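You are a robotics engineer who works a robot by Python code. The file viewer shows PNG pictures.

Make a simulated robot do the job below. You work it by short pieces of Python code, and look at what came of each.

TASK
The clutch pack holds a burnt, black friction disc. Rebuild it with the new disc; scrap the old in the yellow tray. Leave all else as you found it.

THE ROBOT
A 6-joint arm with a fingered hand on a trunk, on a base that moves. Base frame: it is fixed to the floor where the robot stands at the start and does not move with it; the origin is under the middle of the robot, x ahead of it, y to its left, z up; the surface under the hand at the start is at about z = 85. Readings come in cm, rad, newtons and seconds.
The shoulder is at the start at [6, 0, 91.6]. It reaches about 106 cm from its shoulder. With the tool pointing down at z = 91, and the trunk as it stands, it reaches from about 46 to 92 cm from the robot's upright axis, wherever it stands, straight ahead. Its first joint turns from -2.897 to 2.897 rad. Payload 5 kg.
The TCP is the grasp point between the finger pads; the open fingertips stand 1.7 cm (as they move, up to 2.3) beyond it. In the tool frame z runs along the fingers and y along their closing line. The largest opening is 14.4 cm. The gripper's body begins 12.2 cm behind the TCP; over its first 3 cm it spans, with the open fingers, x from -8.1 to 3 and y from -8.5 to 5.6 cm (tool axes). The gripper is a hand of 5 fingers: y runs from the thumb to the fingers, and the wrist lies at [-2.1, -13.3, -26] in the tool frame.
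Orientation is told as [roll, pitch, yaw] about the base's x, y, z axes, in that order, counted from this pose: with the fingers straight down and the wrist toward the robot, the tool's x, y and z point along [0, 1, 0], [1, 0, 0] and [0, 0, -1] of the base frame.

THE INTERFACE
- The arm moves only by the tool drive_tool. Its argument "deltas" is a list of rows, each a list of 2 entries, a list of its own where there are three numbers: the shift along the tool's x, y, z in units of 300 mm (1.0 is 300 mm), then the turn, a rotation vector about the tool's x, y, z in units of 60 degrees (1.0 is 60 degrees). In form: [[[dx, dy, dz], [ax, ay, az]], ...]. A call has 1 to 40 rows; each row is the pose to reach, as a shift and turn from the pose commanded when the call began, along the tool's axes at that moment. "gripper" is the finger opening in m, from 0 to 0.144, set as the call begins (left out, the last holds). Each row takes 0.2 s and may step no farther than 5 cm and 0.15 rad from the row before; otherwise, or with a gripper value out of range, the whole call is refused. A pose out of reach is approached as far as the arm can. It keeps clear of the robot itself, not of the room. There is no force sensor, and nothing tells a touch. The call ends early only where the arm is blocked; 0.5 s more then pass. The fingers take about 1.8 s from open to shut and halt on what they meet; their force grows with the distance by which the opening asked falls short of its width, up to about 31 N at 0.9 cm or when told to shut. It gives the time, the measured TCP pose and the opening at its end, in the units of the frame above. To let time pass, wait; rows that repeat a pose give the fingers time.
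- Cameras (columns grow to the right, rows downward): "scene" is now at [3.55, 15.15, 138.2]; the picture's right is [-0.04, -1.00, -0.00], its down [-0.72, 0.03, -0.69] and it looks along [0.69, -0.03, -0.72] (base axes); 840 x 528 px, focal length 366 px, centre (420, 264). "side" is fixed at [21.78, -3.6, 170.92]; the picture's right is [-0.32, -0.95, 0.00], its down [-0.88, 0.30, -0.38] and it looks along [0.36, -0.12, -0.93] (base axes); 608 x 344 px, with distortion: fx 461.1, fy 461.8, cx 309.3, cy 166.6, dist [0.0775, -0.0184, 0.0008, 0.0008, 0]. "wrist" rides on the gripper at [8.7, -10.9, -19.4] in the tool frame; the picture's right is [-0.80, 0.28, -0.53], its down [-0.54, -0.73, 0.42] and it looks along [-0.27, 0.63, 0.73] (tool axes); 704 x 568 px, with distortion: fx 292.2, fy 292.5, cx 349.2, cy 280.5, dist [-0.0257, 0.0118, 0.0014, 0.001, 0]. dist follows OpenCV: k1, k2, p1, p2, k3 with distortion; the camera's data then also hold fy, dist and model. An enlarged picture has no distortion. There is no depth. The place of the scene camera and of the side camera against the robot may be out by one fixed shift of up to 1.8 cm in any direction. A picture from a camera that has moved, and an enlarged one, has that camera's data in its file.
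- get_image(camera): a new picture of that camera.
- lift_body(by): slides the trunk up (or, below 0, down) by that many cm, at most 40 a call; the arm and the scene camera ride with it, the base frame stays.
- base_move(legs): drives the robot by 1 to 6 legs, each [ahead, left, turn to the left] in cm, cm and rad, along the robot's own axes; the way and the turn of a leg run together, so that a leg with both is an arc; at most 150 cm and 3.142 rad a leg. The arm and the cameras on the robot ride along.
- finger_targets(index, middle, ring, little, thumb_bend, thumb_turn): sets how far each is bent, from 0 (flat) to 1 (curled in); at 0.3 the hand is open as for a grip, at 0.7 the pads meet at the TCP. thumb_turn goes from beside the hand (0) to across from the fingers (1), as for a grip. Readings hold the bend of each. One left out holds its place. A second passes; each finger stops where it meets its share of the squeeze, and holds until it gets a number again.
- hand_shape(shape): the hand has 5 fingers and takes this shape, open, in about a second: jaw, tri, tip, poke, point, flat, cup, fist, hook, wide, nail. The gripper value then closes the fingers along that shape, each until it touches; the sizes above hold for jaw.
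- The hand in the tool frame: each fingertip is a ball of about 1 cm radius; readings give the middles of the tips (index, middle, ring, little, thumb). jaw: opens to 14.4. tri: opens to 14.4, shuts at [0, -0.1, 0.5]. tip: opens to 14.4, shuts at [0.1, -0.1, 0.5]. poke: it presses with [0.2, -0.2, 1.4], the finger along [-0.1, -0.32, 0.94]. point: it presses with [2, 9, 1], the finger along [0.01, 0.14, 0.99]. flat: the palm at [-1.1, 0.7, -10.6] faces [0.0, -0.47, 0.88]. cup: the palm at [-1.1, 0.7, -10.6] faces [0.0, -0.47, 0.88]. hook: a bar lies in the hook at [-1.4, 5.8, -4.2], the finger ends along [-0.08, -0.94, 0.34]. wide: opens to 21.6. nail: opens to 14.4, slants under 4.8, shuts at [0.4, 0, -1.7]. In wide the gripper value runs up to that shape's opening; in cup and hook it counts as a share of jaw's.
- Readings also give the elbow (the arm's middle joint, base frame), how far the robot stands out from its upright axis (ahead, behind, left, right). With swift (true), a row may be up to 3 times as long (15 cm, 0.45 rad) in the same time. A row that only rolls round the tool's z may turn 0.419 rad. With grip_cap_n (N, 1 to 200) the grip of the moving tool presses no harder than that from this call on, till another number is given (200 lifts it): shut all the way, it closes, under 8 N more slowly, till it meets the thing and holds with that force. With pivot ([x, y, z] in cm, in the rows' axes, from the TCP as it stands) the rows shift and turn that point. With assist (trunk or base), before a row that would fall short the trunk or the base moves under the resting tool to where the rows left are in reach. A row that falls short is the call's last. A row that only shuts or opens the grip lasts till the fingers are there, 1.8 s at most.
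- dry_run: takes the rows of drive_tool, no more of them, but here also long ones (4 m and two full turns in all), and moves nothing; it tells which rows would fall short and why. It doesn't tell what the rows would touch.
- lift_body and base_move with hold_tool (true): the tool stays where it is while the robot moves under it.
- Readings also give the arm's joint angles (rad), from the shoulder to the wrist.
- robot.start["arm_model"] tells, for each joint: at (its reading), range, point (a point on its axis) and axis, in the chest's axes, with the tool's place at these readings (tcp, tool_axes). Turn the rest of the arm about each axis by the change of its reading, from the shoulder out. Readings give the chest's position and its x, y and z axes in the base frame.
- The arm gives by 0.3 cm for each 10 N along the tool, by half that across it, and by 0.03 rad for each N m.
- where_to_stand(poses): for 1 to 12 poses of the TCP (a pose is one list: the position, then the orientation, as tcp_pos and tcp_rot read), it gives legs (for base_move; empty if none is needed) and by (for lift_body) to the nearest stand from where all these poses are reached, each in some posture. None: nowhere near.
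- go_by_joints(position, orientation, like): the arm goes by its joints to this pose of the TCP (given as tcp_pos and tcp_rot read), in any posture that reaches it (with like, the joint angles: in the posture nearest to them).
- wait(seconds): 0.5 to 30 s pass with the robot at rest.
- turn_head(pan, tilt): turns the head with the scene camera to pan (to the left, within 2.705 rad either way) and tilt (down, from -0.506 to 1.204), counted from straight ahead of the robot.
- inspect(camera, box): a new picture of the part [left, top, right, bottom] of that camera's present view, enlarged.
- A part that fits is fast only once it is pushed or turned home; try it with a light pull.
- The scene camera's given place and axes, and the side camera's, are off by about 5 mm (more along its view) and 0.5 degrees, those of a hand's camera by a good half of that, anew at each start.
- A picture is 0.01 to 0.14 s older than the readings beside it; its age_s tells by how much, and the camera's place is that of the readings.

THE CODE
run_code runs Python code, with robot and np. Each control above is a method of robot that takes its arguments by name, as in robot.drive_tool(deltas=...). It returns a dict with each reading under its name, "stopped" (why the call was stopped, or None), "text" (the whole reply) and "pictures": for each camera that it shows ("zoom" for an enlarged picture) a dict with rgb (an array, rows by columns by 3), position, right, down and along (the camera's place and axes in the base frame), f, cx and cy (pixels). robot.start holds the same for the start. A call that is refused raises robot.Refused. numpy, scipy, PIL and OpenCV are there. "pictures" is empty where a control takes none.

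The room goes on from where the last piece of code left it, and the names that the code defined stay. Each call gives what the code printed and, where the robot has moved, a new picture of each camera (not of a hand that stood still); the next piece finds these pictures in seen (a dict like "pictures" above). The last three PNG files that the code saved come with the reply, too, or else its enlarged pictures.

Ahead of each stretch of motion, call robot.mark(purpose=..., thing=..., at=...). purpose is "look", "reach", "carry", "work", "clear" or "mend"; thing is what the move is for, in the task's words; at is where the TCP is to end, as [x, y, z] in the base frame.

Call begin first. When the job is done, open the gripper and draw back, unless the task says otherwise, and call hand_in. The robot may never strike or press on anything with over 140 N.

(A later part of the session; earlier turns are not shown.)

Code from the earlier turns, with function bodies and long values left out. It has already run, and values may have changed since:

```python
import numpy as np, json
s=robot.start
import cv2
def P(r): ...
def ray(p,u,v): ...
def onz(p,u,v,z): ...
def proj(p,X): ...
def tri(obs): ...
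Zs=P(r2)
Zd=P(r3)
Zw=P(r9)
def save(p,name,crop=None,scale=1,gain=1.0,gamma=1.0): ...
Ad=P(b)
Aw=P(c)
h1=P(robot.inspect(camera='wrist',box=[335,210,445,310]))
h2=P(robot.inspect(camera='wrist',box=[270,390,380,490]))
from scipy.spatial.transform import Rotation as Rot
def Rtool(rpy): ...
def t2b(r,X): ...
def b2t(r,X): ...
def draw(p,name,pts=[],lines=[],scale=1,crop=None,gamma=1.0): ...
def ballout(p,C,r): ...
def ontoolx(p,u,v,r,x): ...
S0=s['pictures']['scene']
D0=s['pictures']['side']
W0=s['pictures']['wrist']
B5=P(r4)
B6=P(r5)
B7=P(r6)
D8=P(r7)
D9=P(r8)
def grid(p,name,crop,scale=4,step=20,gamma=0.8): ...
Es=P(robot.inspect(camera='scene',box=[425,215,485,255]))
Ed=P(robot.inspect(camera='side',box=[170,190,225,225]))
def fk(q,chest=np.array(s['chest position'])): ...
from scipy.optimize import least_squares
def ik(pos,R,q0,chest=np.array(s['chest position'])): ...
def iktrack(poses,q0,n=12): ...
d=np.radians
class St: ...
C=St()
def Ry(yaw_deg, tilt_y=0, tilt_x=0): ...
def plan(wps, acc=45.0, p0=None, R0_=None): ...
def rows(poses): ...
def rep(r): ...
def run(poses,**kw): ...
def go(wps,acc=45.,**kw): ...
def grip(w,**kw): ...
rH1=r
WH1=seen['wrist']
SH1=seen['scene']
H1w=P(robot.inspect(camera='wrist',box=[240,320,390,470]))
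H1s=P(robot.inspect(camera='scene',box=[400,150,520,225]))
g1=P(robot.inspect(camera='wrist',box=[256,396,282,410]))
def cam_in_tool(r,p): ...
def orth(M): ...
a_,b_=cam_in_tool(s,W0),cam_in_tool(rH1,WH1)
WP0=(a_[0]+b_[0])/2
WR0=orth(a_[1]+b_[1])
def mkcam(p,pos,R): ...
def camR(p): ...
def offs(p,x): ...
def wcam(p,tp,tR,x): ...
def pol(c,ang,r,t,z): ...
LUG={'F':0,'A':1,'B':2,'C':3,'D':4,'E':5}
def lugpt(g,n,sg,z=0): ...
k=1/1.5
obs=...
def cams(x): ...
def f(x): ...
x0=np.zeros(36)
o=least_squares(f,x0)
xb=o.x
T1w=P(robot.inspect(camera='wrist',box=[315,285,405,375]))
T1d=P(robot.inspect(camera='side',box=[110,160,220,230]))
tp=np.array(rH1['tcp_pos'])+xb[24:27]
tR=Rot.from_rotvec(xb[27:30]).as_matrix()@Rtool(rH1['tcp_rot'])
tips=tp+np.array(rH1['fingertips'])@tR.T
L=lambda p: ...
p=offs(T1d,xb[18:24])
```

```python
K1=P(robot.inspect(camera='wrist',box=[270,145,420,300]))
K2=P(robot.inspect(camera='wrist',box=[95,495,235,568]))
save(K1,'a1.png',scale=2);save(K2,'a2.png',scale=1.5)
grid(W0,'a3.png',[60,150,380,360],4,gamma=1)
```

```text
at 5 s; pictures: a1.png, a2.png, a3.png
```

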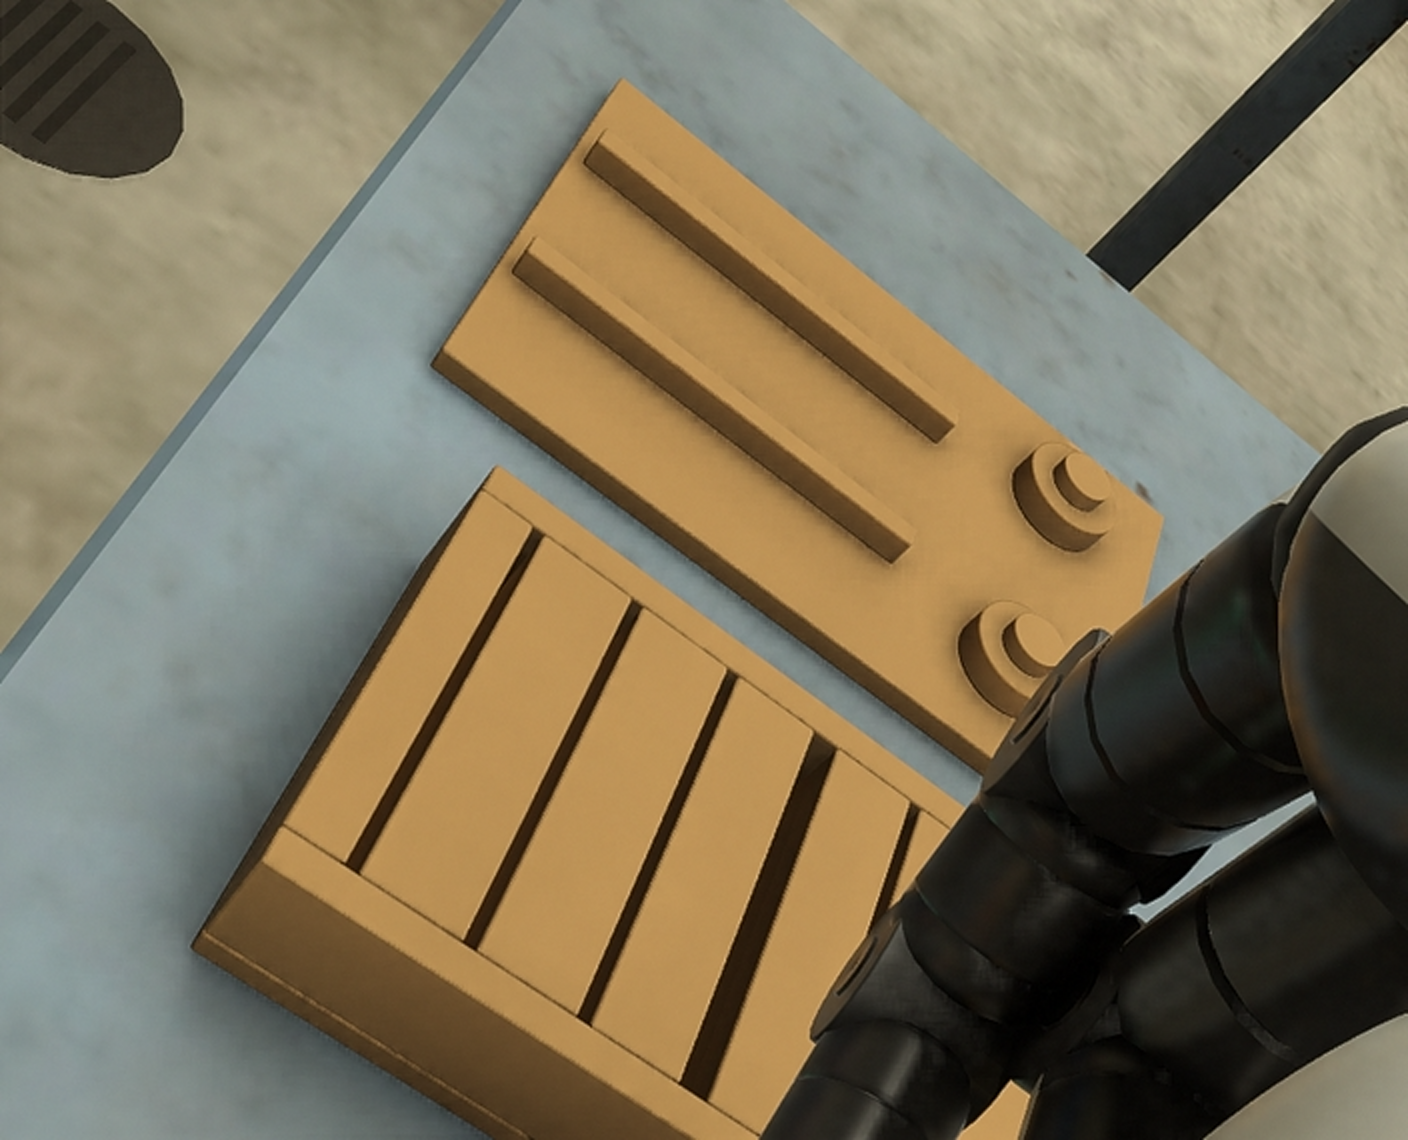

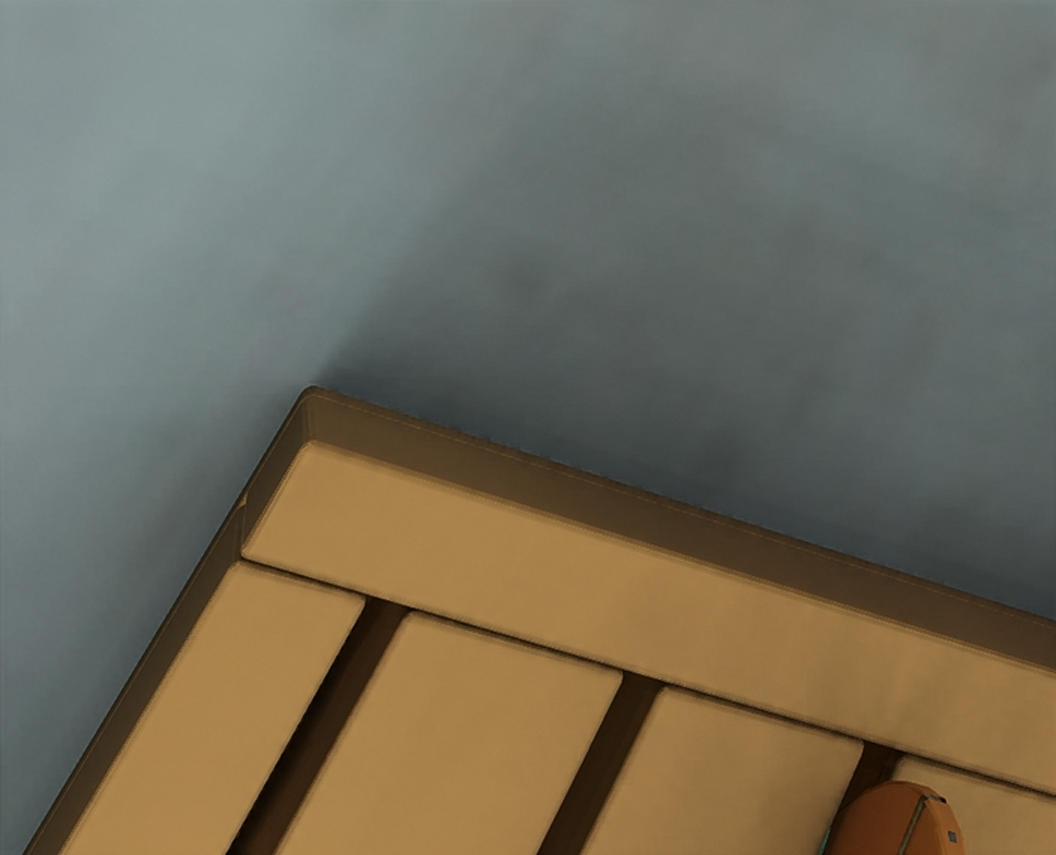

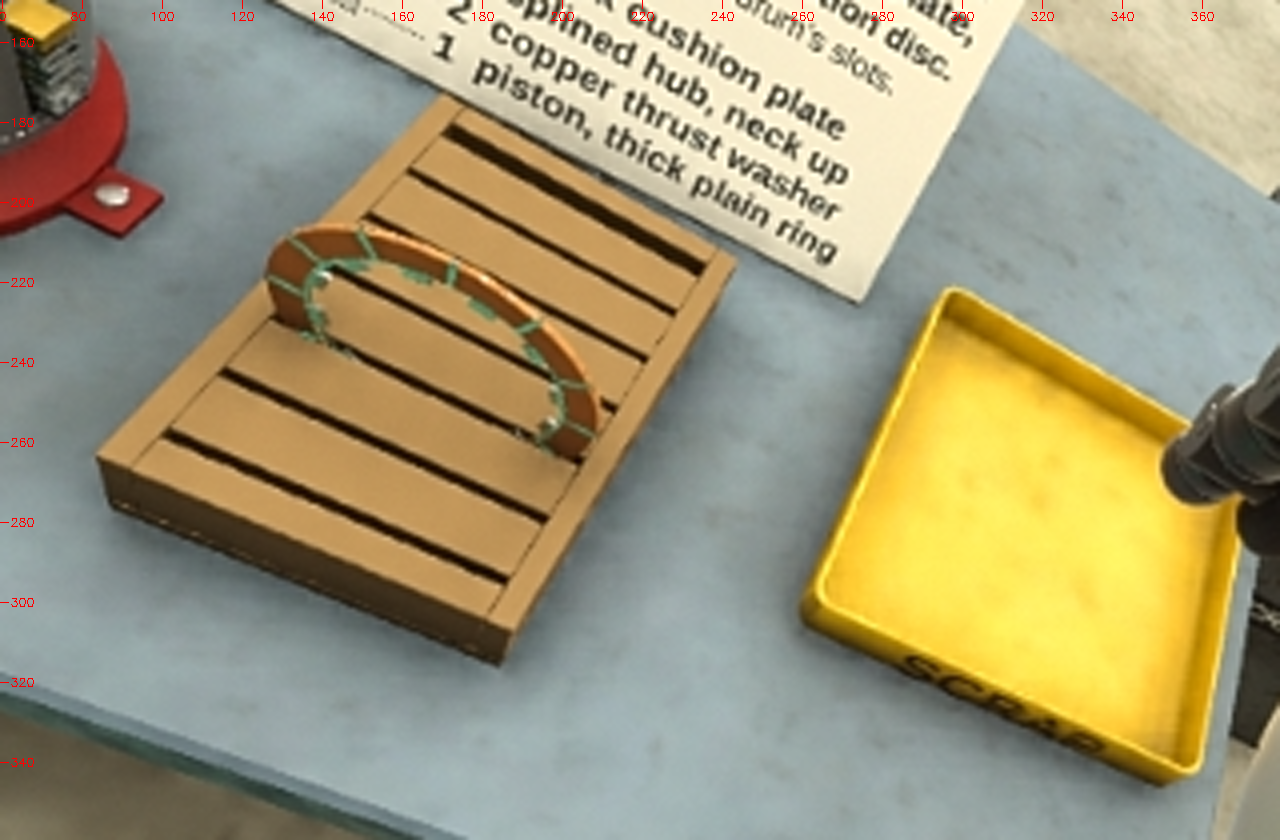

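```python
def shift(a,b,box):
    A=cv2.cvtColor(np.array(a['rgb'])[box[1]:box[3],box[0]:box[2]],cv2.COLOR_RGB2GRAY).astype(np.float32);B=cv2.cvtColor(np.array(b['rgb'])[box[1]:box[3],box[0]:box[2]],cv2.COLOR_RGB2GRAY).astype(np.float32)
    M=np.eye(2,3,dtype=np.float32);cv2.findTransformECC(A,B,M,cv2.MOTION_TRANSLATION);return M[:,2]
print('scene shift',shift(S0,SH1,[160,210,390,360]),shift(S0,SH1,[0,0,360,200]),'side',shift(D0,seen['side'],[330,20,480,150]))
SP0=np.array(S0['position']);SR0=camR(S0);DP0=np.array(D0['position']);DR0=camR(D0)
def scam(p,x): return mkcam(p,SP0+x[:3],Rot.from_rotvec(x[3:6]).as_matrix()@SR0)
def dcam(p,x): return mkcam(p,DP0+x[:3],Rot.from_rotvec(x[3:6]).as_matrix()@DR0)
w=lambda u,v:(60+u/4-.375,150+v/4-.375)
IM={'H1w':('w',1,H1w),'T1w':('w',1,T1w),'K1':('w',1,K1),'K2':('w',1,K2),'Aw':('w',0,Aw),'Zw':('w',0,Zw),'W0':('w',0,W0),'h1':('w',0,h1),'h2':('w',0,h2),
'Zs':('s',0,Zs),'Es':('s',0,Es),'B5':('s',0,B5),'B6':('s',0,B6),'B7':('s',0,B7),'H1s':('s',1,H1s),'Ad':('d',0,Ad),'Zd':('d',0,Zd),'Ed':('d',0,Ed),'D8':('d',0,D8),'D9':('d',0,D9),'T1d':('d',1,T1d)}
PT={'LR_BL':[('B6',277,70),('D9',68,75)],'LR_BR':[('B6',547,46),('D9',217,16)],'LR_FR':[('B6',577,401),('D9',292,255),('K1',264/2,859/2)],'LR_FL':[('B6',239,440),('D9',131,324),('K1',497/2,466/2)],
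'LR_FRb':[('B6',584,459),('D9',305,259),('K1',191/2,946/2)],
'RR_BL':[('B7',152,84),('D8',163,86),('W0',*w(442,91))],'RR_BR':[('B7',449,56),('D8',323,22),('W0',*w(737,261))],'RR_FR':[('B7',680,392),('D8',441,246),('W0',*w(514,632))],'RR_FL':[('B7',329,433),('D8',271,322),('W0',*w(97,457)),('K2',310*k,440*k)],
'BD_FL':[('B5',184,483),('K1',622/2,79/2)],'BD_FR':[('B5',578,434),('K1',441/2,350/2)],'BD_BL':[('B5',328,96),('K1',1163/2,516/2)],
'rail1f':[('B5',307,445),('K1',596/2,141/2)],'rail2f':[('B5',466,426),('K1',526/2,251/2)],'rail2b':[('B5',521,184),('K1',907/2,543/2)],'rail1b':[('B5',384,198),('K1',950/2,424/2)],
'boltR':[('Zs',612,323),('Zd',428,148),('Zw',350,488),('H1w',289*k,826*k)],'boltL':[('Zs',203,366),('Zd',185,250),('T1d',527/2,541/2)],
'earL':[('Es',377.8,382.8),('Ed',225.2,199.8),('H1w',429*k,194.5*k)],'earR':[('Es',523,367.3),('Ed',331,154.6),('H1w',388.5*k,292.3*k)],'shaft':[('Zs',426,115),('Zd',263,135)]}
BALL=[('T1w',0,553*k,192*k),('T1w',4,381*k,752*k),('H1s',0,428*k,472*k),('H1s',4,796*k,440*k),('T1d',0,535/2,338/2),('T1d',4,866/2,195/2),('h2',4,238,362),('h1',0,182,322),('h1',1,288,398),('h1',2,408,452)]
stops=[s,rH1];names=list(PT)
def toolp(x,i):
    j=24+6*i;return np.array(stops[i]['tcp_pos'])+x[j:j+3],Rot.from_rotvec(x[j+3:j+6]).as_matrix()@Rtool(stops[i]['tcp_rot'])
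def cam(x,n):
    t,i,p=IM[n]
    return wcam(p,*toolp(x,i),x[6:12]) if t=='w' else scam(p,x[12:18]) if t=='s' else dcam(p,x[18:24])
def f2(x):
    cs={n:cam(x,n) for n in IM};e=[]
    for n,L in obs.items():
        for l,sg,u,v in L: e+=list((proj(cs[n],lugpt(x[:6],l,sg))[0]-[u,v])/1.3)
    X=x[36:].reshape(-1,3)
    for j,nm in enumerate(names):
        for n,u,v in PT[nm]: e+=list((proj(cs[n],X[j])[0]-[u,v])/(0.5 if n=='W0' else 3 if n=='K2' else 1.3))
    for n,fi,u,v in BALL:
        tp,tR=toolp(x,IM[n][1]);Xb=tp+tR@np.array(stops[IM[n][1]]['fingertips'][fi]);dist=np.linalg.norm(Xb-cs[n]['position'])
        e+=list((proj(cs[n],Xb)[0]-[u,v])*dist/cs[n]['f']/0.1)
    z=[X[names.index(n)][2] for n in names if n[:2] in('LR','RR') and n[-1]!='b'];e+=list((np.array(z)-np.mean(z))/0.03)
    e+=list(x[6:9]/.3)+list(x[9:12]/.005)+list(x[12:15]/1.)+list(x[15:18]/.009)+list(x[18:21]/1.)+list(x[21:24]/.009)+list((x[12:15]-x[18:21])/.7)
    for i in (24,30): e+=list(x[i:i+3]/.1)+list(x[i+3:i+6]/.003)
    return np.array(e)
x0=np.r_[xb[:24],np.zeros(12)];cs={n:cam(x0,n) for n in IM}
x0=np.r_[x0,np.concatenate([tri([(cs[n],u,v) for n,u,v in PT[nm]])[0] for nm in names])]
o=least_squares(f2,x0,loss='soft_l1',x_scale='jac');xb2=o.x
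print(xb2[:6],np.degrees(xb2[3]));print(xb2[6:36].reshape(-1,6));print(np.round(o.fun,1))
for n,X in zip(names,xb2[36:].reshape(-1,3)): print(n,X)
print('sd',np.sqrt(np.diag(np.linalg.inv(o.jac.T@o.jac)))[:12])
```

```text
scene shift [ 0.231 -0.026] [-0.036 -0.426] side [0.362 0.064]
[54.426  7.469 93.44   1.687  7.104  0.684] 96.6780177992163
[[ 0.06  -0.197 -0.156  0.001 -0.004  0.001]
 [ 0.267 -0.5   -0.832 -0.001 -0.001  0.007]
 [ 0.024 -0.739 -0.64  -0.     0.005  0.006]
 [ 0.002  0.019 -0.023 -0.001  0.002  0.   ]
 [-0.005 -0.009  0.036  0.003 -0.001 -0.002]]
[-0.8  0.1  0.4 -0.8 -1.4  0.1  0.1 -0.8  0.4  0.   0.7 -0.3 -0.1  0.8
 -1.5 -0.2  0.5  0.3  1.   0.4 -0.4 -1.1  0.1  0.   0.3  2.3 -1.6 -0.8
  0.1 -1.7 -1.4 -0.2 -0.3  2.2  0.5  1.3 -0.   0.5 -0.6 -0.4  2.6  2.5
 -0.2 -0.9 -0.8 -0.4  1.7 -0.2  0.2 -0.9  0.1 -0.5  0.8 -0.7  0.2 -0.4
 -1.  -0.1  0.5  0.2 -0.6 -0.1  0.9  0.5 -0.4  0.5 -0.2 -1.   0.3  0.1
 -1.5  0.   0.1 -0.1 -0.2  0.3  0.3 -0.2 -0.5  0.5 -0.   0.3 -1.1 -2.1
 -0.4  0.1  0.1  0.4 -0.4 -0.6 -0.   0.   0.1  0.3  0.9  0.   0.6 -0.2
 -0.  -0.7 -1.   0.7  0.2  1.7 -1.   0.2  0.5  0.3  0.9  0.4  0.1  0.1
  0.5 -0.2 -0.3 -0.4  0.1 -0.   0.  -0.4 -0.3 -0.9 -0.4  0.1 -0.1 -0.1
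 -0.1  0.   0.1  0.1  0.1 -0.   0.   0.1  0.2 -0.  -0.  -0.  -0.   0.
 -0.2 -0.3 -0.4  0.1  0.1  0.1  0.1 -0.   0.2  0.5  0.8 -0.2  0.1 -0.
  0.1 -0.1 -0.1  0.2  0.2 -0.1 -0.3 -0.2  0.3  0.3  0.2 -0.1 -0.1 -0.1
  0.3  0.4  0.6  0.2 -0.  -0.1 -0.3  0.3 -0.2  0.5  0.2  0.1 -0.4 -0.1
 -0.1 -0.1  0.1  0.3 -0.3  0.2  0.5 -1.6 -0.3  0.2  1.3 -0.2  1.6 -0.9
  0.2  0.1 -0.7  1.2 -0.7 -0.4 -0.  -0.1  0.1  0.1  0.   0.2 -0.1 -0.2
  0.2 -0.7 -0.5  0.3 -0.8  0.3  0.3 -0.5 -0.8 -0.1 -0.2  0.8  0.  -0.7
 -0.6 -0.   0.6  0.7  0.3  0.3 -0.3  0.   0.2 -0.2 -0.2  0.5  0.1 -0.
 -0.1  0.4  1.  -0.2 -0.6]
LR_BL [63.248 36.253 88.863]
LR_BR [64.724 23.169 88.862]
LR_FR [42.222 20.59  88.867]
LR_FL [40.698 33.605 88.867]
LR_FRb [42.21  20.615 85.016]
RR_BL [65.293 -5.785 88.865]
RR_BR [ 66.749 -18.874  88.871]
RR_FR [ 47.095 -21.17   88.862]
RR_FL [45.562 -8.14  88.857]
BD_FL [35.88  54.119 85.651]
BD_FR [37.608 39.16  85.726]
BD_BL [57.628 56.649 85.7  ]
rail1f [36.79  49.226 86.711]
rail2f [37.508 43.271 86.692]
rail2b [50.445 44.784 86.76 ]
rail1b [49.764 50.743 86.734]
boltR [55.282 -0.299 85.59 ]
boltL [53.476 15.238 85.626]
earL [49.067  7.805 94.951]
earR [49.293  5.91  94.959]
shaft [54.517  7.506 96.421]
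sd [0.123 0.114 0.17  0.003 0.033 0.01  0.093 0.085 0.097 0.003 0.003 0.003]
at 5 s; pictures: none, as the robot has not moved
```

```python
from scipy.ndimage import map_coordinates,gaussian_filter
CW=xb2[6:12].copy();CS=xb2[12:18].copy();CD=xb2[18:24].copy()
def arc(c,r,z,a0=0,a1=360,n=None):
    a=d(np.linspace(a0,a1,n or max(4,int(abs(a1-a0)/4))));return np.c_[c[0]+r*np.cos(a),c[1]+r*np.sin(a),np.full(len(a),c[2]+z)]
def seg(A,B,n=8): return np.linspace(A,B,n)
def edgefind(p,X,w,thr=6,test=None,sig=1.0):
    if '_g' not in p or p['_g'][0]!=sig: p['_g']=(sig,gaussian_filter(np.array(p['rgb']).astype(np.float32),(sig,sig,0)))
    im=p['_g'][1];uv=proj(p,X);t=np.gradient(uv,axis=0);t/=np.linalg.norm(t,axis=1)[:,None]+1e-9;n=np.c_[-t[:,1],t[:,0]]
    ss=np.arange(-w-3,w+3.01,0.5);out=[]
    for i in range(len(uv)):
        q=uv[i]+ss[:,None]*n[i]
        if q[:,0].min()<1 or q[:,1].min()<1 or q[:,0].max()>im.shape[1]-2 or q[:,1].max()>im.shape[0]-2: continue
        pr=np.mean([np.stack([map_coordinates(im[...,c_],[q[:,1]+e*t[i,1],q[:,0]+e*t[i,0]],order=1) for c_ in range(3)],1) for e in(-1.5,0,1.5)],0)
        g=np.zeros(len(ss));g[3:-3]=np.linalg.norm(pr[6:]-pr[:-6],axis=1)/3;g[:6]=0;g[-6:]=0
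        if test:
            for j in range(6,len(ss)-6):
                if g[j]>thr and not(test(pr[j-6],pr[j+6]) or test(pr[j+6],pr[j-6])): g[j]*=-1
        j=int(np.argmax(g));g=np.abs(g)
        if j<=6 or j>=len(ss)-7 or g[j]<thr or g[j]<g[j-1] or g[j]<g[j+1]: continue
        den=g[j-1]-2*g[j]+g[j+1];off=0.5*(g[j-1]-g[j+1])/den if den<0 else 0
        out.append((i,uv[i]+(ss[j]+0.5*off)*n[i],n[i]))
    return out
def efit(model,x0,camf,views,ws=(8,4,2.5),prior=None,verbose=True):
    # model(x)-> list of (name,X,test); camf(x,name)->camera
    x=np.array(x0,float)
    for w_ in ws:
        M=[]
        for v in views:
            p=camf(x,v)
            for j,(nm,X,test) in enumerate(model(x)):
                E=edgefind(p,X,w_,test=test)
                if E: M.append((v,j,np.array([e[0] for e in E]),np.array([e[1] for e in E]),np.array([e[2] for e in E])))
        def ff(x):
            mm=model(x);cs={v:camf(x,v) for v in views}
            e=[((proj(cs[v],mm[j][1][ii])-q)*n).sum(1) for v,j,ii,q,n in M]
            if prior: e.append(prior(x))
            return np.concatenate(e)
        o=least_squares(ff,x,loss='cauchy',f_scale=0.8,x_scale='jac');x=o.x
    if verbose: print('n',len(o.fun),'med',np.median(np.abs(o.fun)).round(2),'inl',np.mean(np.abs(o.fun)<1.5).round(2))
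    return x
isgold=lambda c:c[0]>130 and c[2]<0.68*c[0] and c[1]>0.68*c[0]
isblue=lambda c:c[2]>c[0]*1.45 and c[2]>70
isgreen=lambda c:c[1]>1.35*c[0] and c[1]>1.15*c[2] and c[1]>90
iswhite=lambda c:min(c)>110 and max(c)-min(c)<45
isdark=lambda c:max(c)<95
def lugedges(c,phi,Rl,wl,z,r0,test):
    L=[]
    for i in range(6):
        a=phi+i*np.pi/3
        L.append(('end',seg(pol(c,a,Rl,-wl*.8,z),pol(c,a,Rl,wl*.8,z)),test))
        for sg in(-1,1): L.append(('side',seg(pol(c,a,r0,sg*wl,z),pol(c,a,Rl-.12,sg*wl,z),6),test))
    return L
tg=lambda a,b:isgold(a) and (not isgold(b) or b[0]<.8*a[0])
nmz='cx cy z phi Rl wl gx gy Rgi bx by Rbi hb Rg hg Rwi Rwo hw'.split()
def m1(x):
    c=x[:3];g=[x[6],x[7],x[2]];b=[x[9],x[10],x[2]]
    L=lugedges(g,x[3],x[4],x[5],0,6.4,tg)
    L.append(('gi',arc(g,x[8],0),tg))
    L.append(('bi',arc(b,x[11],x[12]),lambda a,b:isblue(a) and isgold(b)))
    L.append(('gr',arc(c,x[13],x[14]),lambda a,b:isgreen(a) and (not isgreen(b) or b[1]<.75*a[1])))
    for i in range(6):
        a=np.degrees(x[3])+60*i
        L.append(('wi',arc(c,x[15],x[17],a+12,a+48),lambda a,b:iswhite(a) and not iswhite(b)))
        L.append(('wo',arc(c,x[16],x[17],a+12,a+48),lambda a,b:iswhite(a) and b.sum()<.8*a.sum()))
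    return L
views=['H1w','T1w','Aw','Zs','Es','Ad','T1d'];base={v:cam(xb2,v) for v in views}
def cf(x,v):
    j=18+2*views.index(v);p=base[v]
    if '_g' not in p: p['_g']=(1.0,gaussian_filter(np.array(p['rgb']).astype(np.float32),(1,1,0)))
    p=dict(p);p['cx']+=x[j];p['cy']+=x[j+1];return p
x0=np.r_[54.45,7.48,93.44,1.687,7.1,.69,54.43,7.47,4.4,54.43,7.47,5.2,.2,2.2,2.0,5.9,6.3,.95,np.zeros(14)]
xm=efit(m1,x0,cf,views,ws=(12,6,3),prior=lambda x:np.r_[x[18:]/3,(x[:18]-x0[:18])/.5])
print({n:round(v,3) for n,v in zip(nmz,xm)},xm[18:])
for i,v in enumerate(['H1w','Es','Ad']): draw(cf(xm,v),'a%d.png'%(i+1),lines=[(X,(255,0,0)) for _,X,_ in m1(xm)],scale=[1.5,1.5,2.4][i])
```

```text
Traceback (most recent call last):
  File "code18", line 73, in <module>
    xm=efit(m1,x0,cf,views,ws=(12,6,3),prior=lambda x:np.r_[x[18:]/3,(x[:18]-x0[:18])/.5])
  File "code18", line 39, in efit
    o=least_squares(ff,x,loss='cauchy',f_scale=0.8,x_scale='jac');x=o.x
  File "code18", line 36, in ff
    e=[((proj(cs[v],mm[j][1][ii])-q)*n).sum(1) for v,j,ii,q,n in M]
                    ~~~~~~~~^^^^
IndexError: index 8 is out of bounds for axis 0 with size 8
at 5 s; pictures: none, as the robot has not moved
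```

```python
def arc(c,r,z,a0=0,a1=360,n=None):
    a=d(np.linspace(a0,a1,n or max(4,int(abs(a1-a0)/4+.3))));return np.c_[c[0]+r*np.cos(a),c[1]+r*np.sin(a),np.full(len(a),c[2]+z)]
xm=efit(m1,x0,cf,views,ws=(12,6,3),prior=lambda x:np.r_[x[18:]/3,(x[:18]-x0[:18])/.5])
print({n:round(float(v),3) for n,v in zip(nmz,xm)},xm[18:])
for i,v in enumerate(['H1w','Es','Ad']): draw(cf(xm,v),'a%d.png'%(i+1),lines=[(X,(255,0,0)) for _,X,_ in m1(xm)],scale=[1.5,1.5,2.4][i])
```

```text
n 1837 med 0.31 inl 0.95
{'cx': 54.457, 'cy': 7.441, 'z': 93.676, 'phi': 1.687, 'Rl': 7.083, 'wl': 0.691, 'gx': 54.43, 'gy': 7.444, 'Rgi': 4.362, 'bx': 54.417, 'by': 7.435, 'Rbi': 5.161, 'hb': 0.223, 'Rg': 2.386, 'hg': 1.641, 'Rwi': 5.935, 'Rwo': 6.397, 'hw': 0.912} [-3.706  0.075 -6.405  0.236  0.332  8.007 -1.214  4.616 -2.471 11.934
  0.01   1.3    0.131  1.721]
at 5 s; pictures: a1.png, a2.png, a3.png
```

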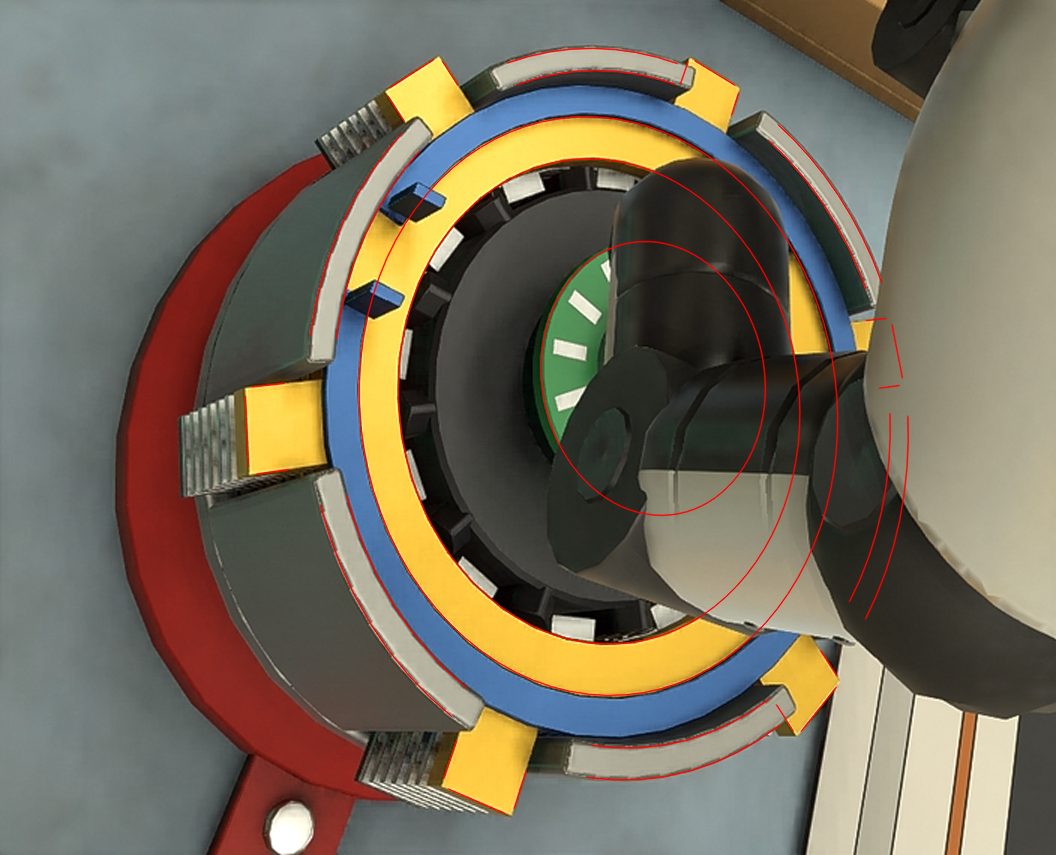

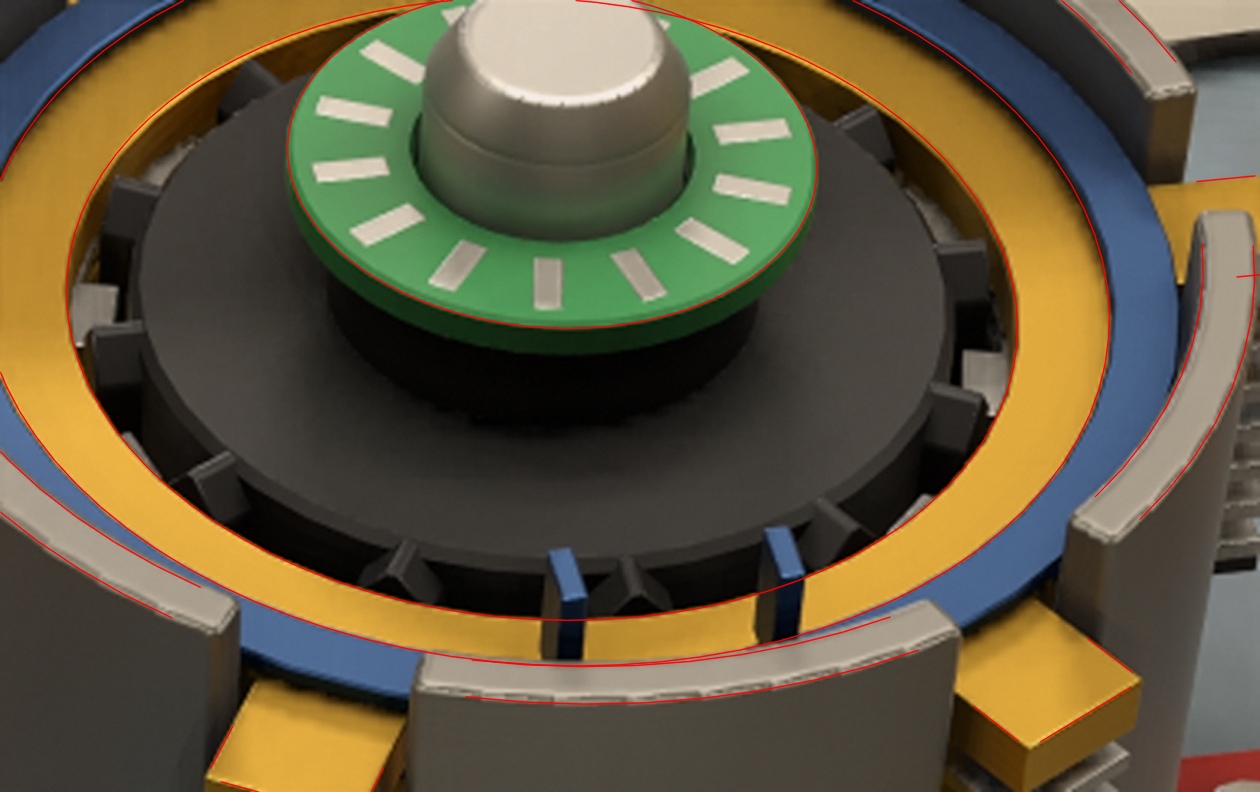

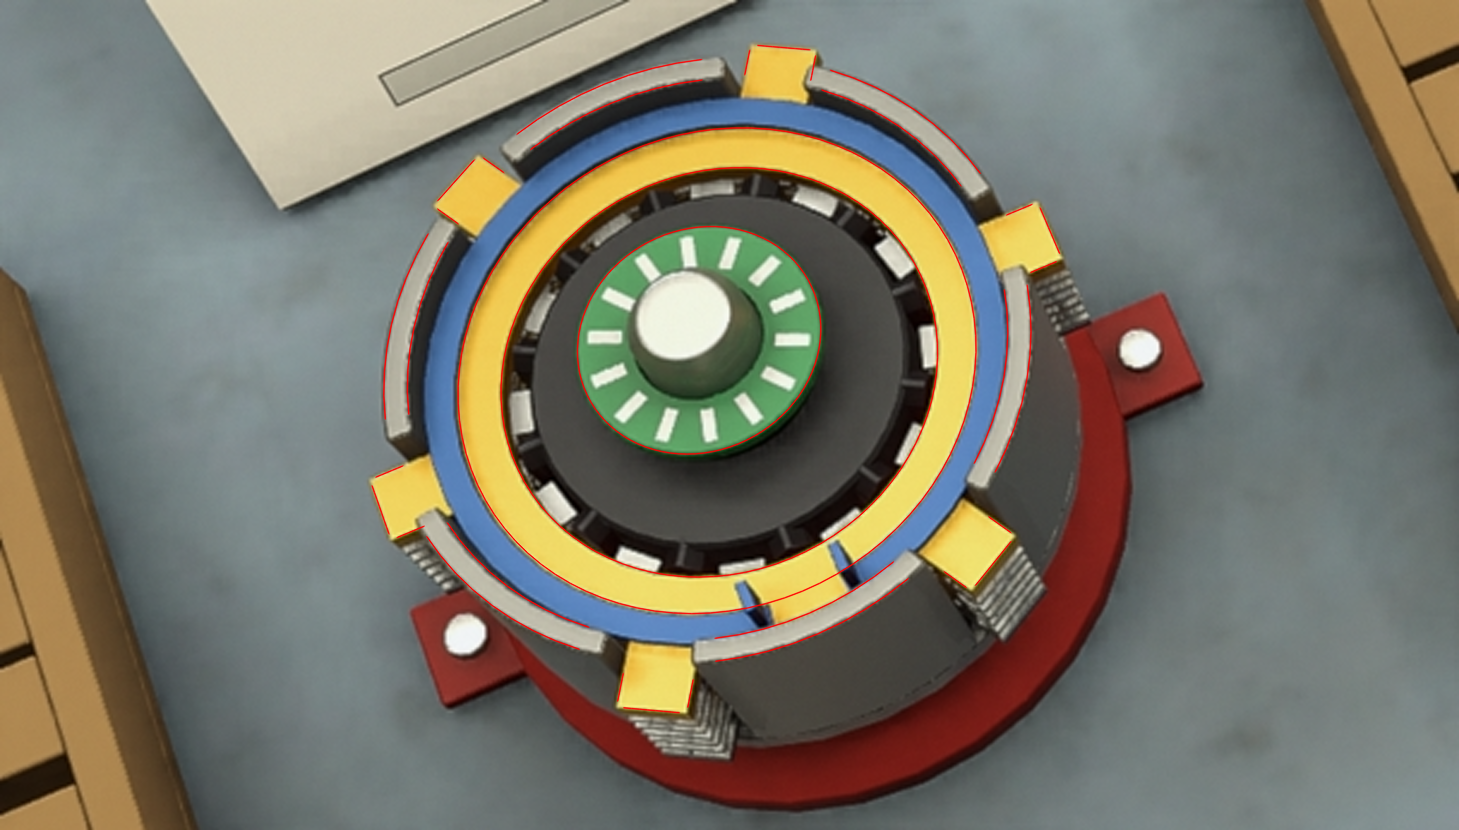

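```python
sc=1.003
DR=dict(c=np.array([54.45,7.46,93.44]),phi=1.687,Rl=7.083*sc,wl=.692,Rgi=4.362*sc,Rbi=5.161*sc,hb=.22,Rg=2.386*sc,hg=1.645,Rwi=5.935*sc,Rwo=6.397*sc,hw=.915)
tp,tR=toolp(xb2,1);C.off=tp-C.p;C.offR=tR@C.R.T
def W(pos,R,v=20,b=0): return (np.array(pos,float)-C.off,C.offR.T@R,v,b)
def here(): return C.p+C.off,C.offR@C.R
ea=d(186.5);EARp=pol(DR['c'],ea,4.59,0,0.10);print(EARp)
r=go([W(EARp+[0,0,1.5],Ry(96.6),15)])
def wzoom(X,pad=.0,pose=None):
    # zoom of the wrist camera round the 3-D points X
    tp,tR=pose or here();uv=proj(wcam(WH1,tp,tR,CW),X);lo=uv.min(0)-pad;hi=uv.max(0)+pad
    b=[max(0,lo[0]),max(0,lo[1]),min(704,hi[0]),min(568,hi[1])]
    p=P(robot.inspect(camera='wrist',box=[int(v) for v in b]));p['_g']=(1.0,gaussian_filter(np.array(p['rgb']).astype(np.float32),(1,1,0)));return p
def szoom(X,pad=0,camera='scene'):
    f_=(lambda p:scam(p,CS)) if camera=='scene' else (lambda p:dcam(p,CD));uv=proj(f_(S0 if camera=='scene' else D0),X);lo=uv.min(0)-pad;hi=uv.max(0)+pad
    p=P(robot.inspect(camera=camera,box=[int(v) for v in [max(0,lo[0]),max(0,lo[1]),hi[0],hi[1]]]));p['_g']=(1.0,gaussian_filter(np.array(p['rgb']).astype(np.float32),(1,1,0)));return f_(p)
def drum_edges(gold=False,blue=False):
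    c=DR['c'];L=[('gr',arc(c,DR['Rg'],DR['hg']),lambda a,b:isgreen(a) and (not isgreen(b) or b[1]<.75*a[1]))]
    for i in range(6):
        a=np.degrees(DR['phi'])+60*i
        L.append(('wi',arc(c,DR['Rwi'],DR['hw'],a+12,a+48),lambda a,b:iswhite(a) and not iswhite(b)))
        L.append(('wo',arc(c,DR['Rwo'],DR['hw'],a+12,a+48),lambda a,b:iswhite(a) and b.sum()<.8*a.sum()))
    g=c+[-.027,.003,0]
    if gold: L+=lugedges(g,DR['phi'],DR['Rl'],DR['wl'],0,6.4,tg)+[('gi',arc(g,DR['Rgi'],0),tg)]
    if blue: L.append(('bi',arc(c+[-.04,-.006,0],DR['Rbi'],DR['hb']),lambda a,b:isblue(a) and isgold(b)))
    return L
def locate(L,p,name='a1.png',ws=(14,6,3),apply=True,scale=1.5):
    tp,tR=here();cf_=lambda x,v:wcam(p,tp+x[:3],Rot.from_rotvec(x[3:]).as_matrix()@tR,CW)
    x=efit(lambda x:L,np.zeros(6),cf_,['w'],ws=ws,prior=lambda x:np.r_[x[:3]/.3,x[3:]/.004])
    print('tool correction',x[:3],x[3:]*1000)
    pc=cf_(x,0)
    if name: draw(pc,name,lines=[(X,(255,0,0)) for _,X,_ in L],scale=scale,gamma=.8)
    if apply: C.off=C.off+x[:3];C.offR=Rot.from_rotvec(x[3:]).as_matrix()@C.offR;print('off',C.off,'offR',Rot.from_matrix(C.offR).as_rotvec()*1000)
    return pc
p=wzoom(arc(DR['c'],7.6,0));H2w=locate(drum_edges(True,True),p)
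tips=here()[0]+np.array(r['fingertips'])@here()[1].T
e_=np.array([[49.18,6.86,95.5]]);q1=wcam(wzoom(np.r_[e_,tips[[0,4]]],22),*here(),CW);q2=szoom(np.r_[e_,tips[[0,4]]],16)
for p,n in((q1,'a2.png'),(q2,'a3.png')): draw(p,n,lines=[(ballout(p,tips[0],.97),(255,0,0)),(ballout(p,tips[4],1.1),(255,0,0))],pts=[(np.array([[49.067,7.805,94.951],[49.293,5.91,94.959]]),(255,0,0))],gamma=.65,scale=1.5)
```

```text
[49.89  6.94 93.54]
t 6.6 stopped None cmd [49.914  6.809 94.814] read [49.65, 7.03, 94.95] dpos [-0.264  0.221  0.136] drot(mrad) [0.383 4.188 2.734] w 2.93
  tips [[0.34, 2.72, -1.61], [-1.21, -0.58, -6.66], [-3.5, -0.9, -7.83], [-5.16, -1.21, -8.78], [0.34, -2.73, -1.86]] bend [0.71, 0.93, 0.95, 0.96, 0.48, 1.0] q [0.126, 0.089, 0.0, 1.709, 0.031, 1.861, -2.487] chest [0.12, 0.04, 91.44]
n 138 med 0.28 inl 0.92
tool correction [-0.     0.009 -0.13 ] [ 1.795  1.049 -1.146]
off [-0.025  0.141  0.096] offR [ 3.858 -0.612  0.581]
at 7 s; pictures: scene, wrist, side, a1.png, a2.png, a3.png
```

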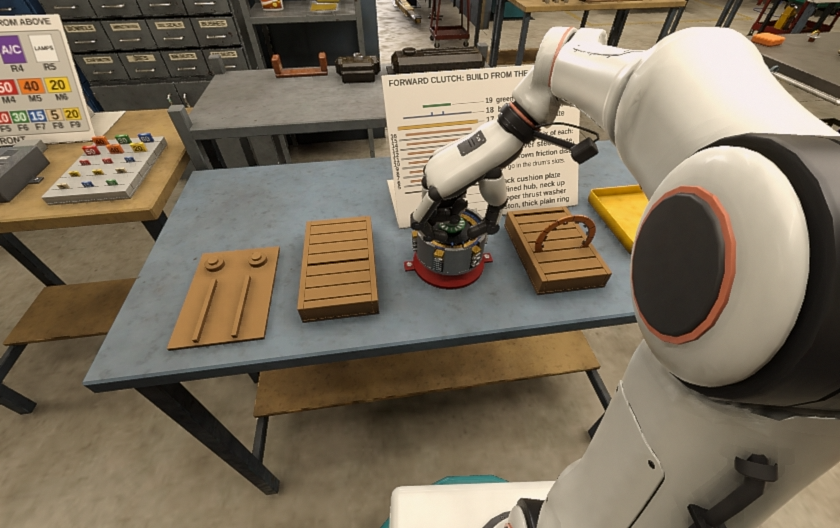

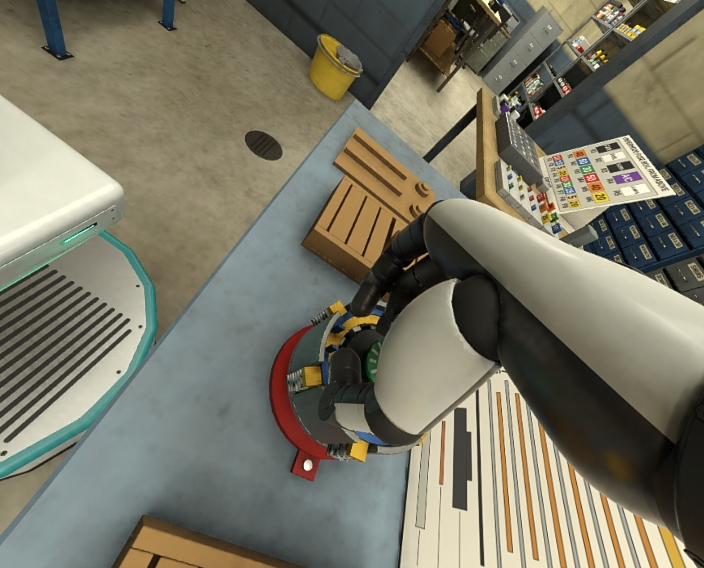

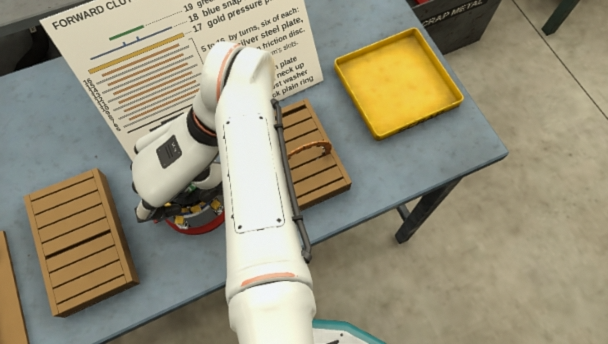

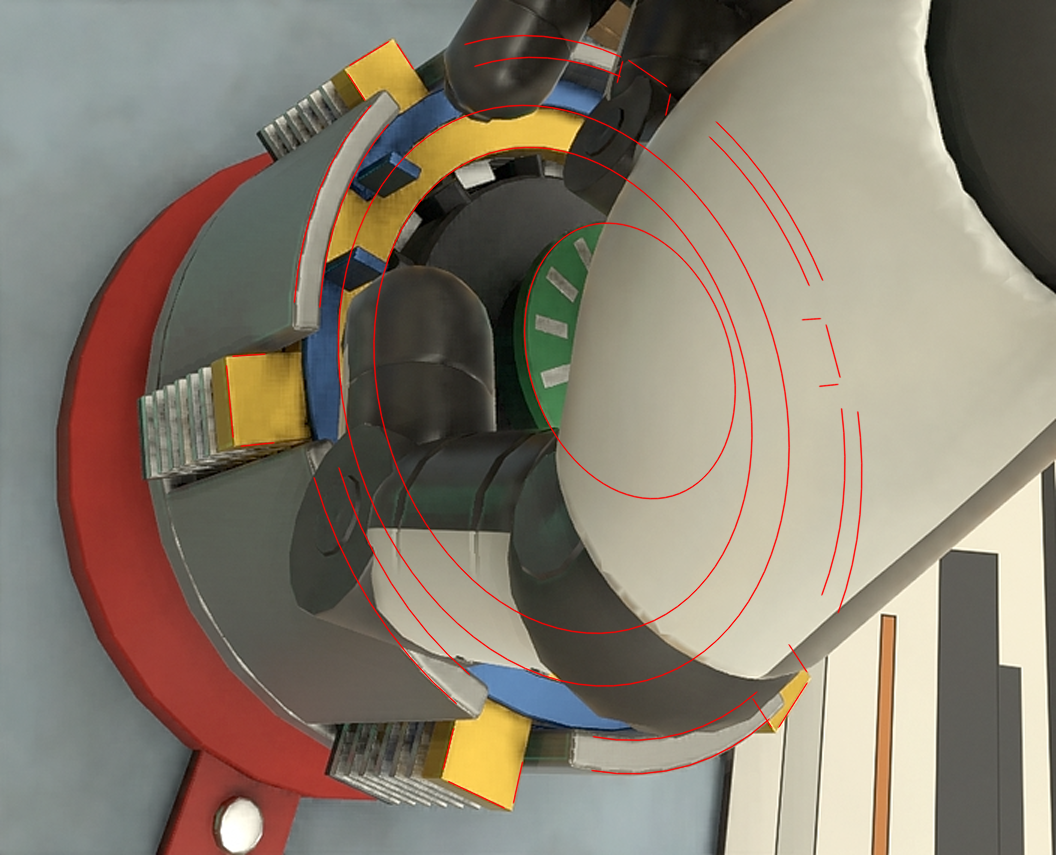

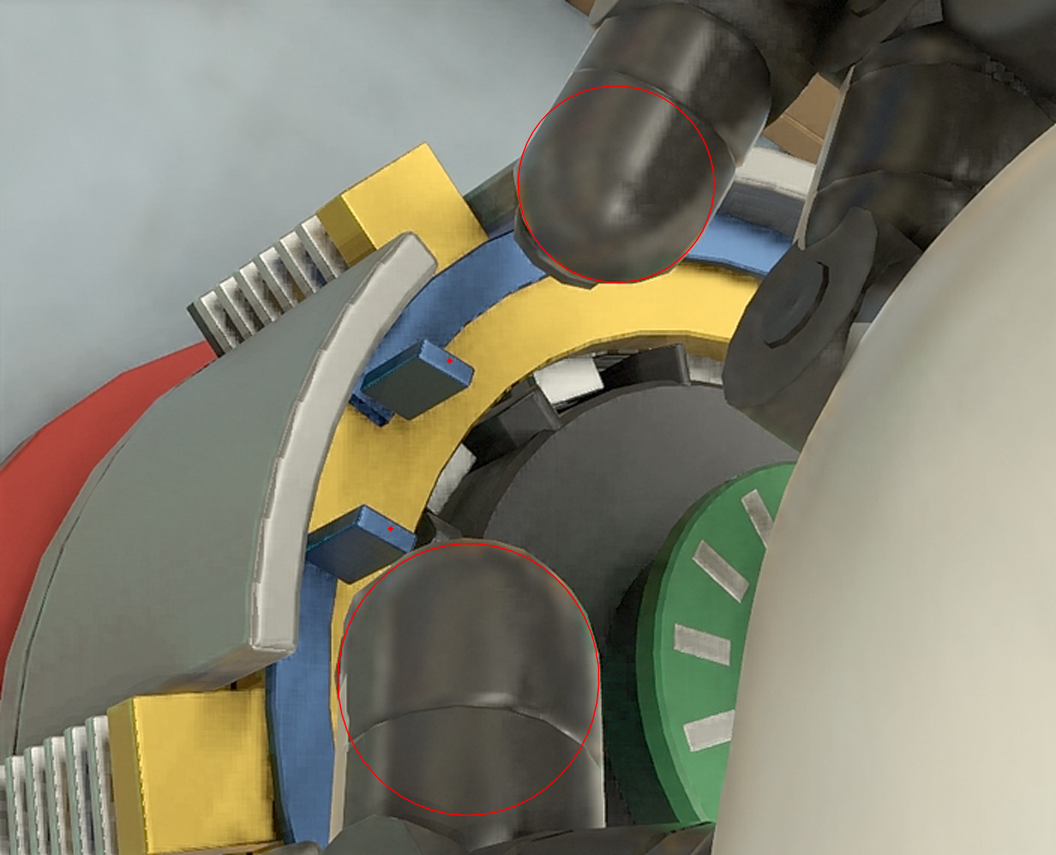

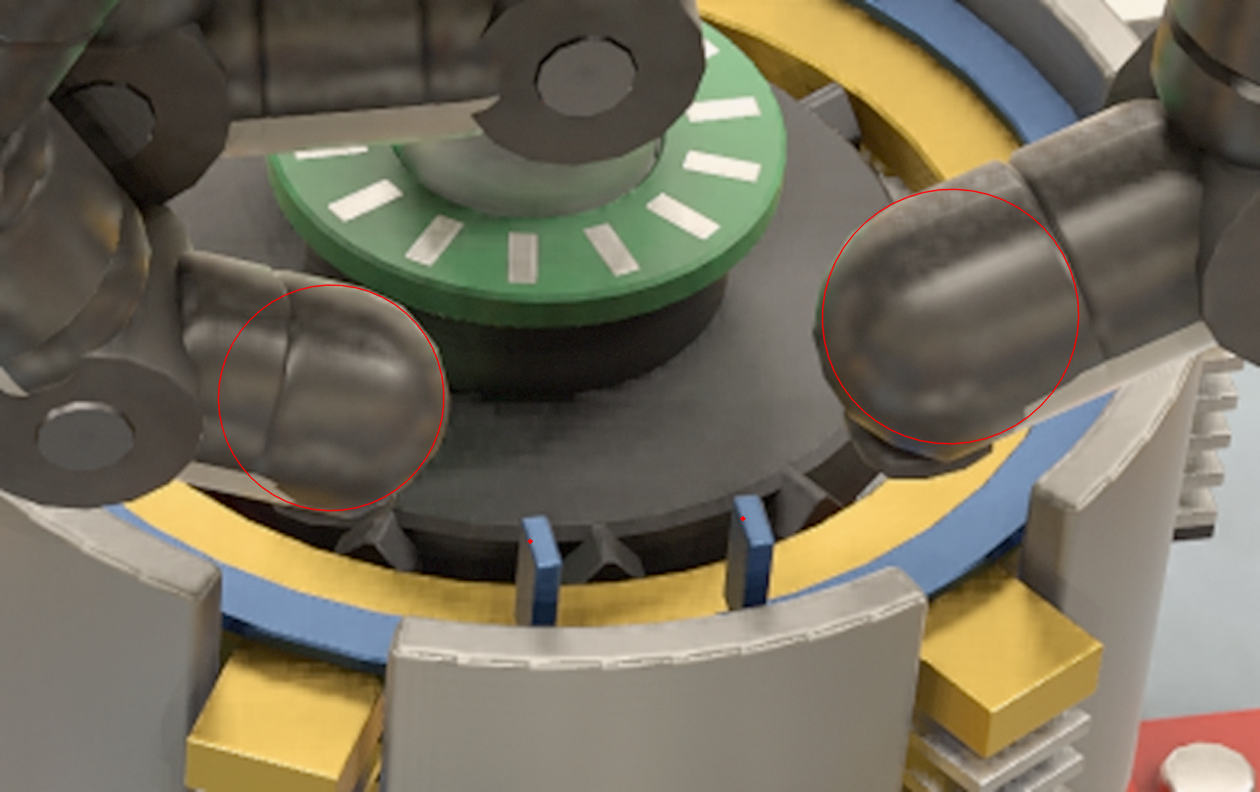

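```python
def ontx(p,u,v,x,pose):
    tp,tR=pose;o,dd=ray(p,u,v);o=tR.T@(o-tp);dd=tR.T@dd;return o+dd*(x-o[0])/dd[0]
pp=cam(xb2,'H1s');ps=toolp(xb2,1)
mDIP=ontx(pp,580*k,275*k,-0.2,ps);print('mid DIP',mDIP,'mid PIP',ontx(pp,290*k,292*k,-0.2,ps),'idx DIP',ontx(pp,276*k,490*k,1.45,ps),'idx PIP',ontx(pp,142*k,323*k,1.6,ps),'th IP',ontx(pp,1029*k,396*k,1.5,ps))
if mDIP[2]<-3.2:
    r=go([W(EARp,Ry(96.6),5)])
    robot.mark(purpose='work',thing='blue snap ring',at=list(EARp))
    r=grip(0,grip_cap_n=25)
    def look_ears(e_=np.array([[49.18,6.86,95.0]])):
        tips=here()[0]+np.array(C.last['fingertips'])@here()[1].T
        q1=wcam(wzoom(np.r_[e_,tips[[0,4]]],25),*here(),CW);q2=szoom(np.r_[e_,tips[[0,4]]],20)
        save(q1,'a2.png',gamma=.65,scale=1.5);save(q2,'a3.png',gamma=.65,scale=1.5);return q1,q2
    q1,q2=look_ears()
```

```text
mid DIP [-0.2    0.568 -4.367] mid PIP [-0.2    4.662 -4.445] idx DIP [ 1.45   5.074 -2.344] idx PIP [ 1.6    6.944 -5.322] th IP [ 1.5   -5.623 -2.954]
t 7.2 stopped None cmd [49.914  6.8   93.444] read [49.91, 6.96, 93.57] dpos [-0.004  0.16   0.126] drot(mrad) [4.16  5.465 1.584] w 2.93
  tips [[0.32, 2.64, -1.54], [-1.21, -0.58, -6.66], [-3.5, -0.9, -7.83], [-5.16, -1.21, -8.78], [0.34, -2.73, -1.86]] bend [0.71, 0.93, 0.95, 0.96, 0.48, 1.0] q [0.127, 0.098, 0.0, 1.733, 0.049, 1.826, -2.489] chest [0.13, 0.03, 91.44]
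t 7.9 stopped None cmd [49.914  6.8   93.444] read [49.88, 6.93, 93.54] dpos [-0.034  0.13   0.096] drot(mrad) [2.174 5.235 1.579] w 2.2
  tips [[0.4, 2.02, -1.55], [-1.21, -0.58, -6.66], [-3.5, -0.9, -7.83], [-5.16, -1.21, -8.78], [0.28, -2.29, -1.79]] bend [0.72, 0.93, 0.95, 0.96, 0.49, 1.0] q [0.127, 0.096, 0.0, 1.735, 0.051, 1.824, -2.489] chest [0.12, 0.03, 91.43]
at 8 s; pictures: scene, wrist, side, a2.png, a3.png
```

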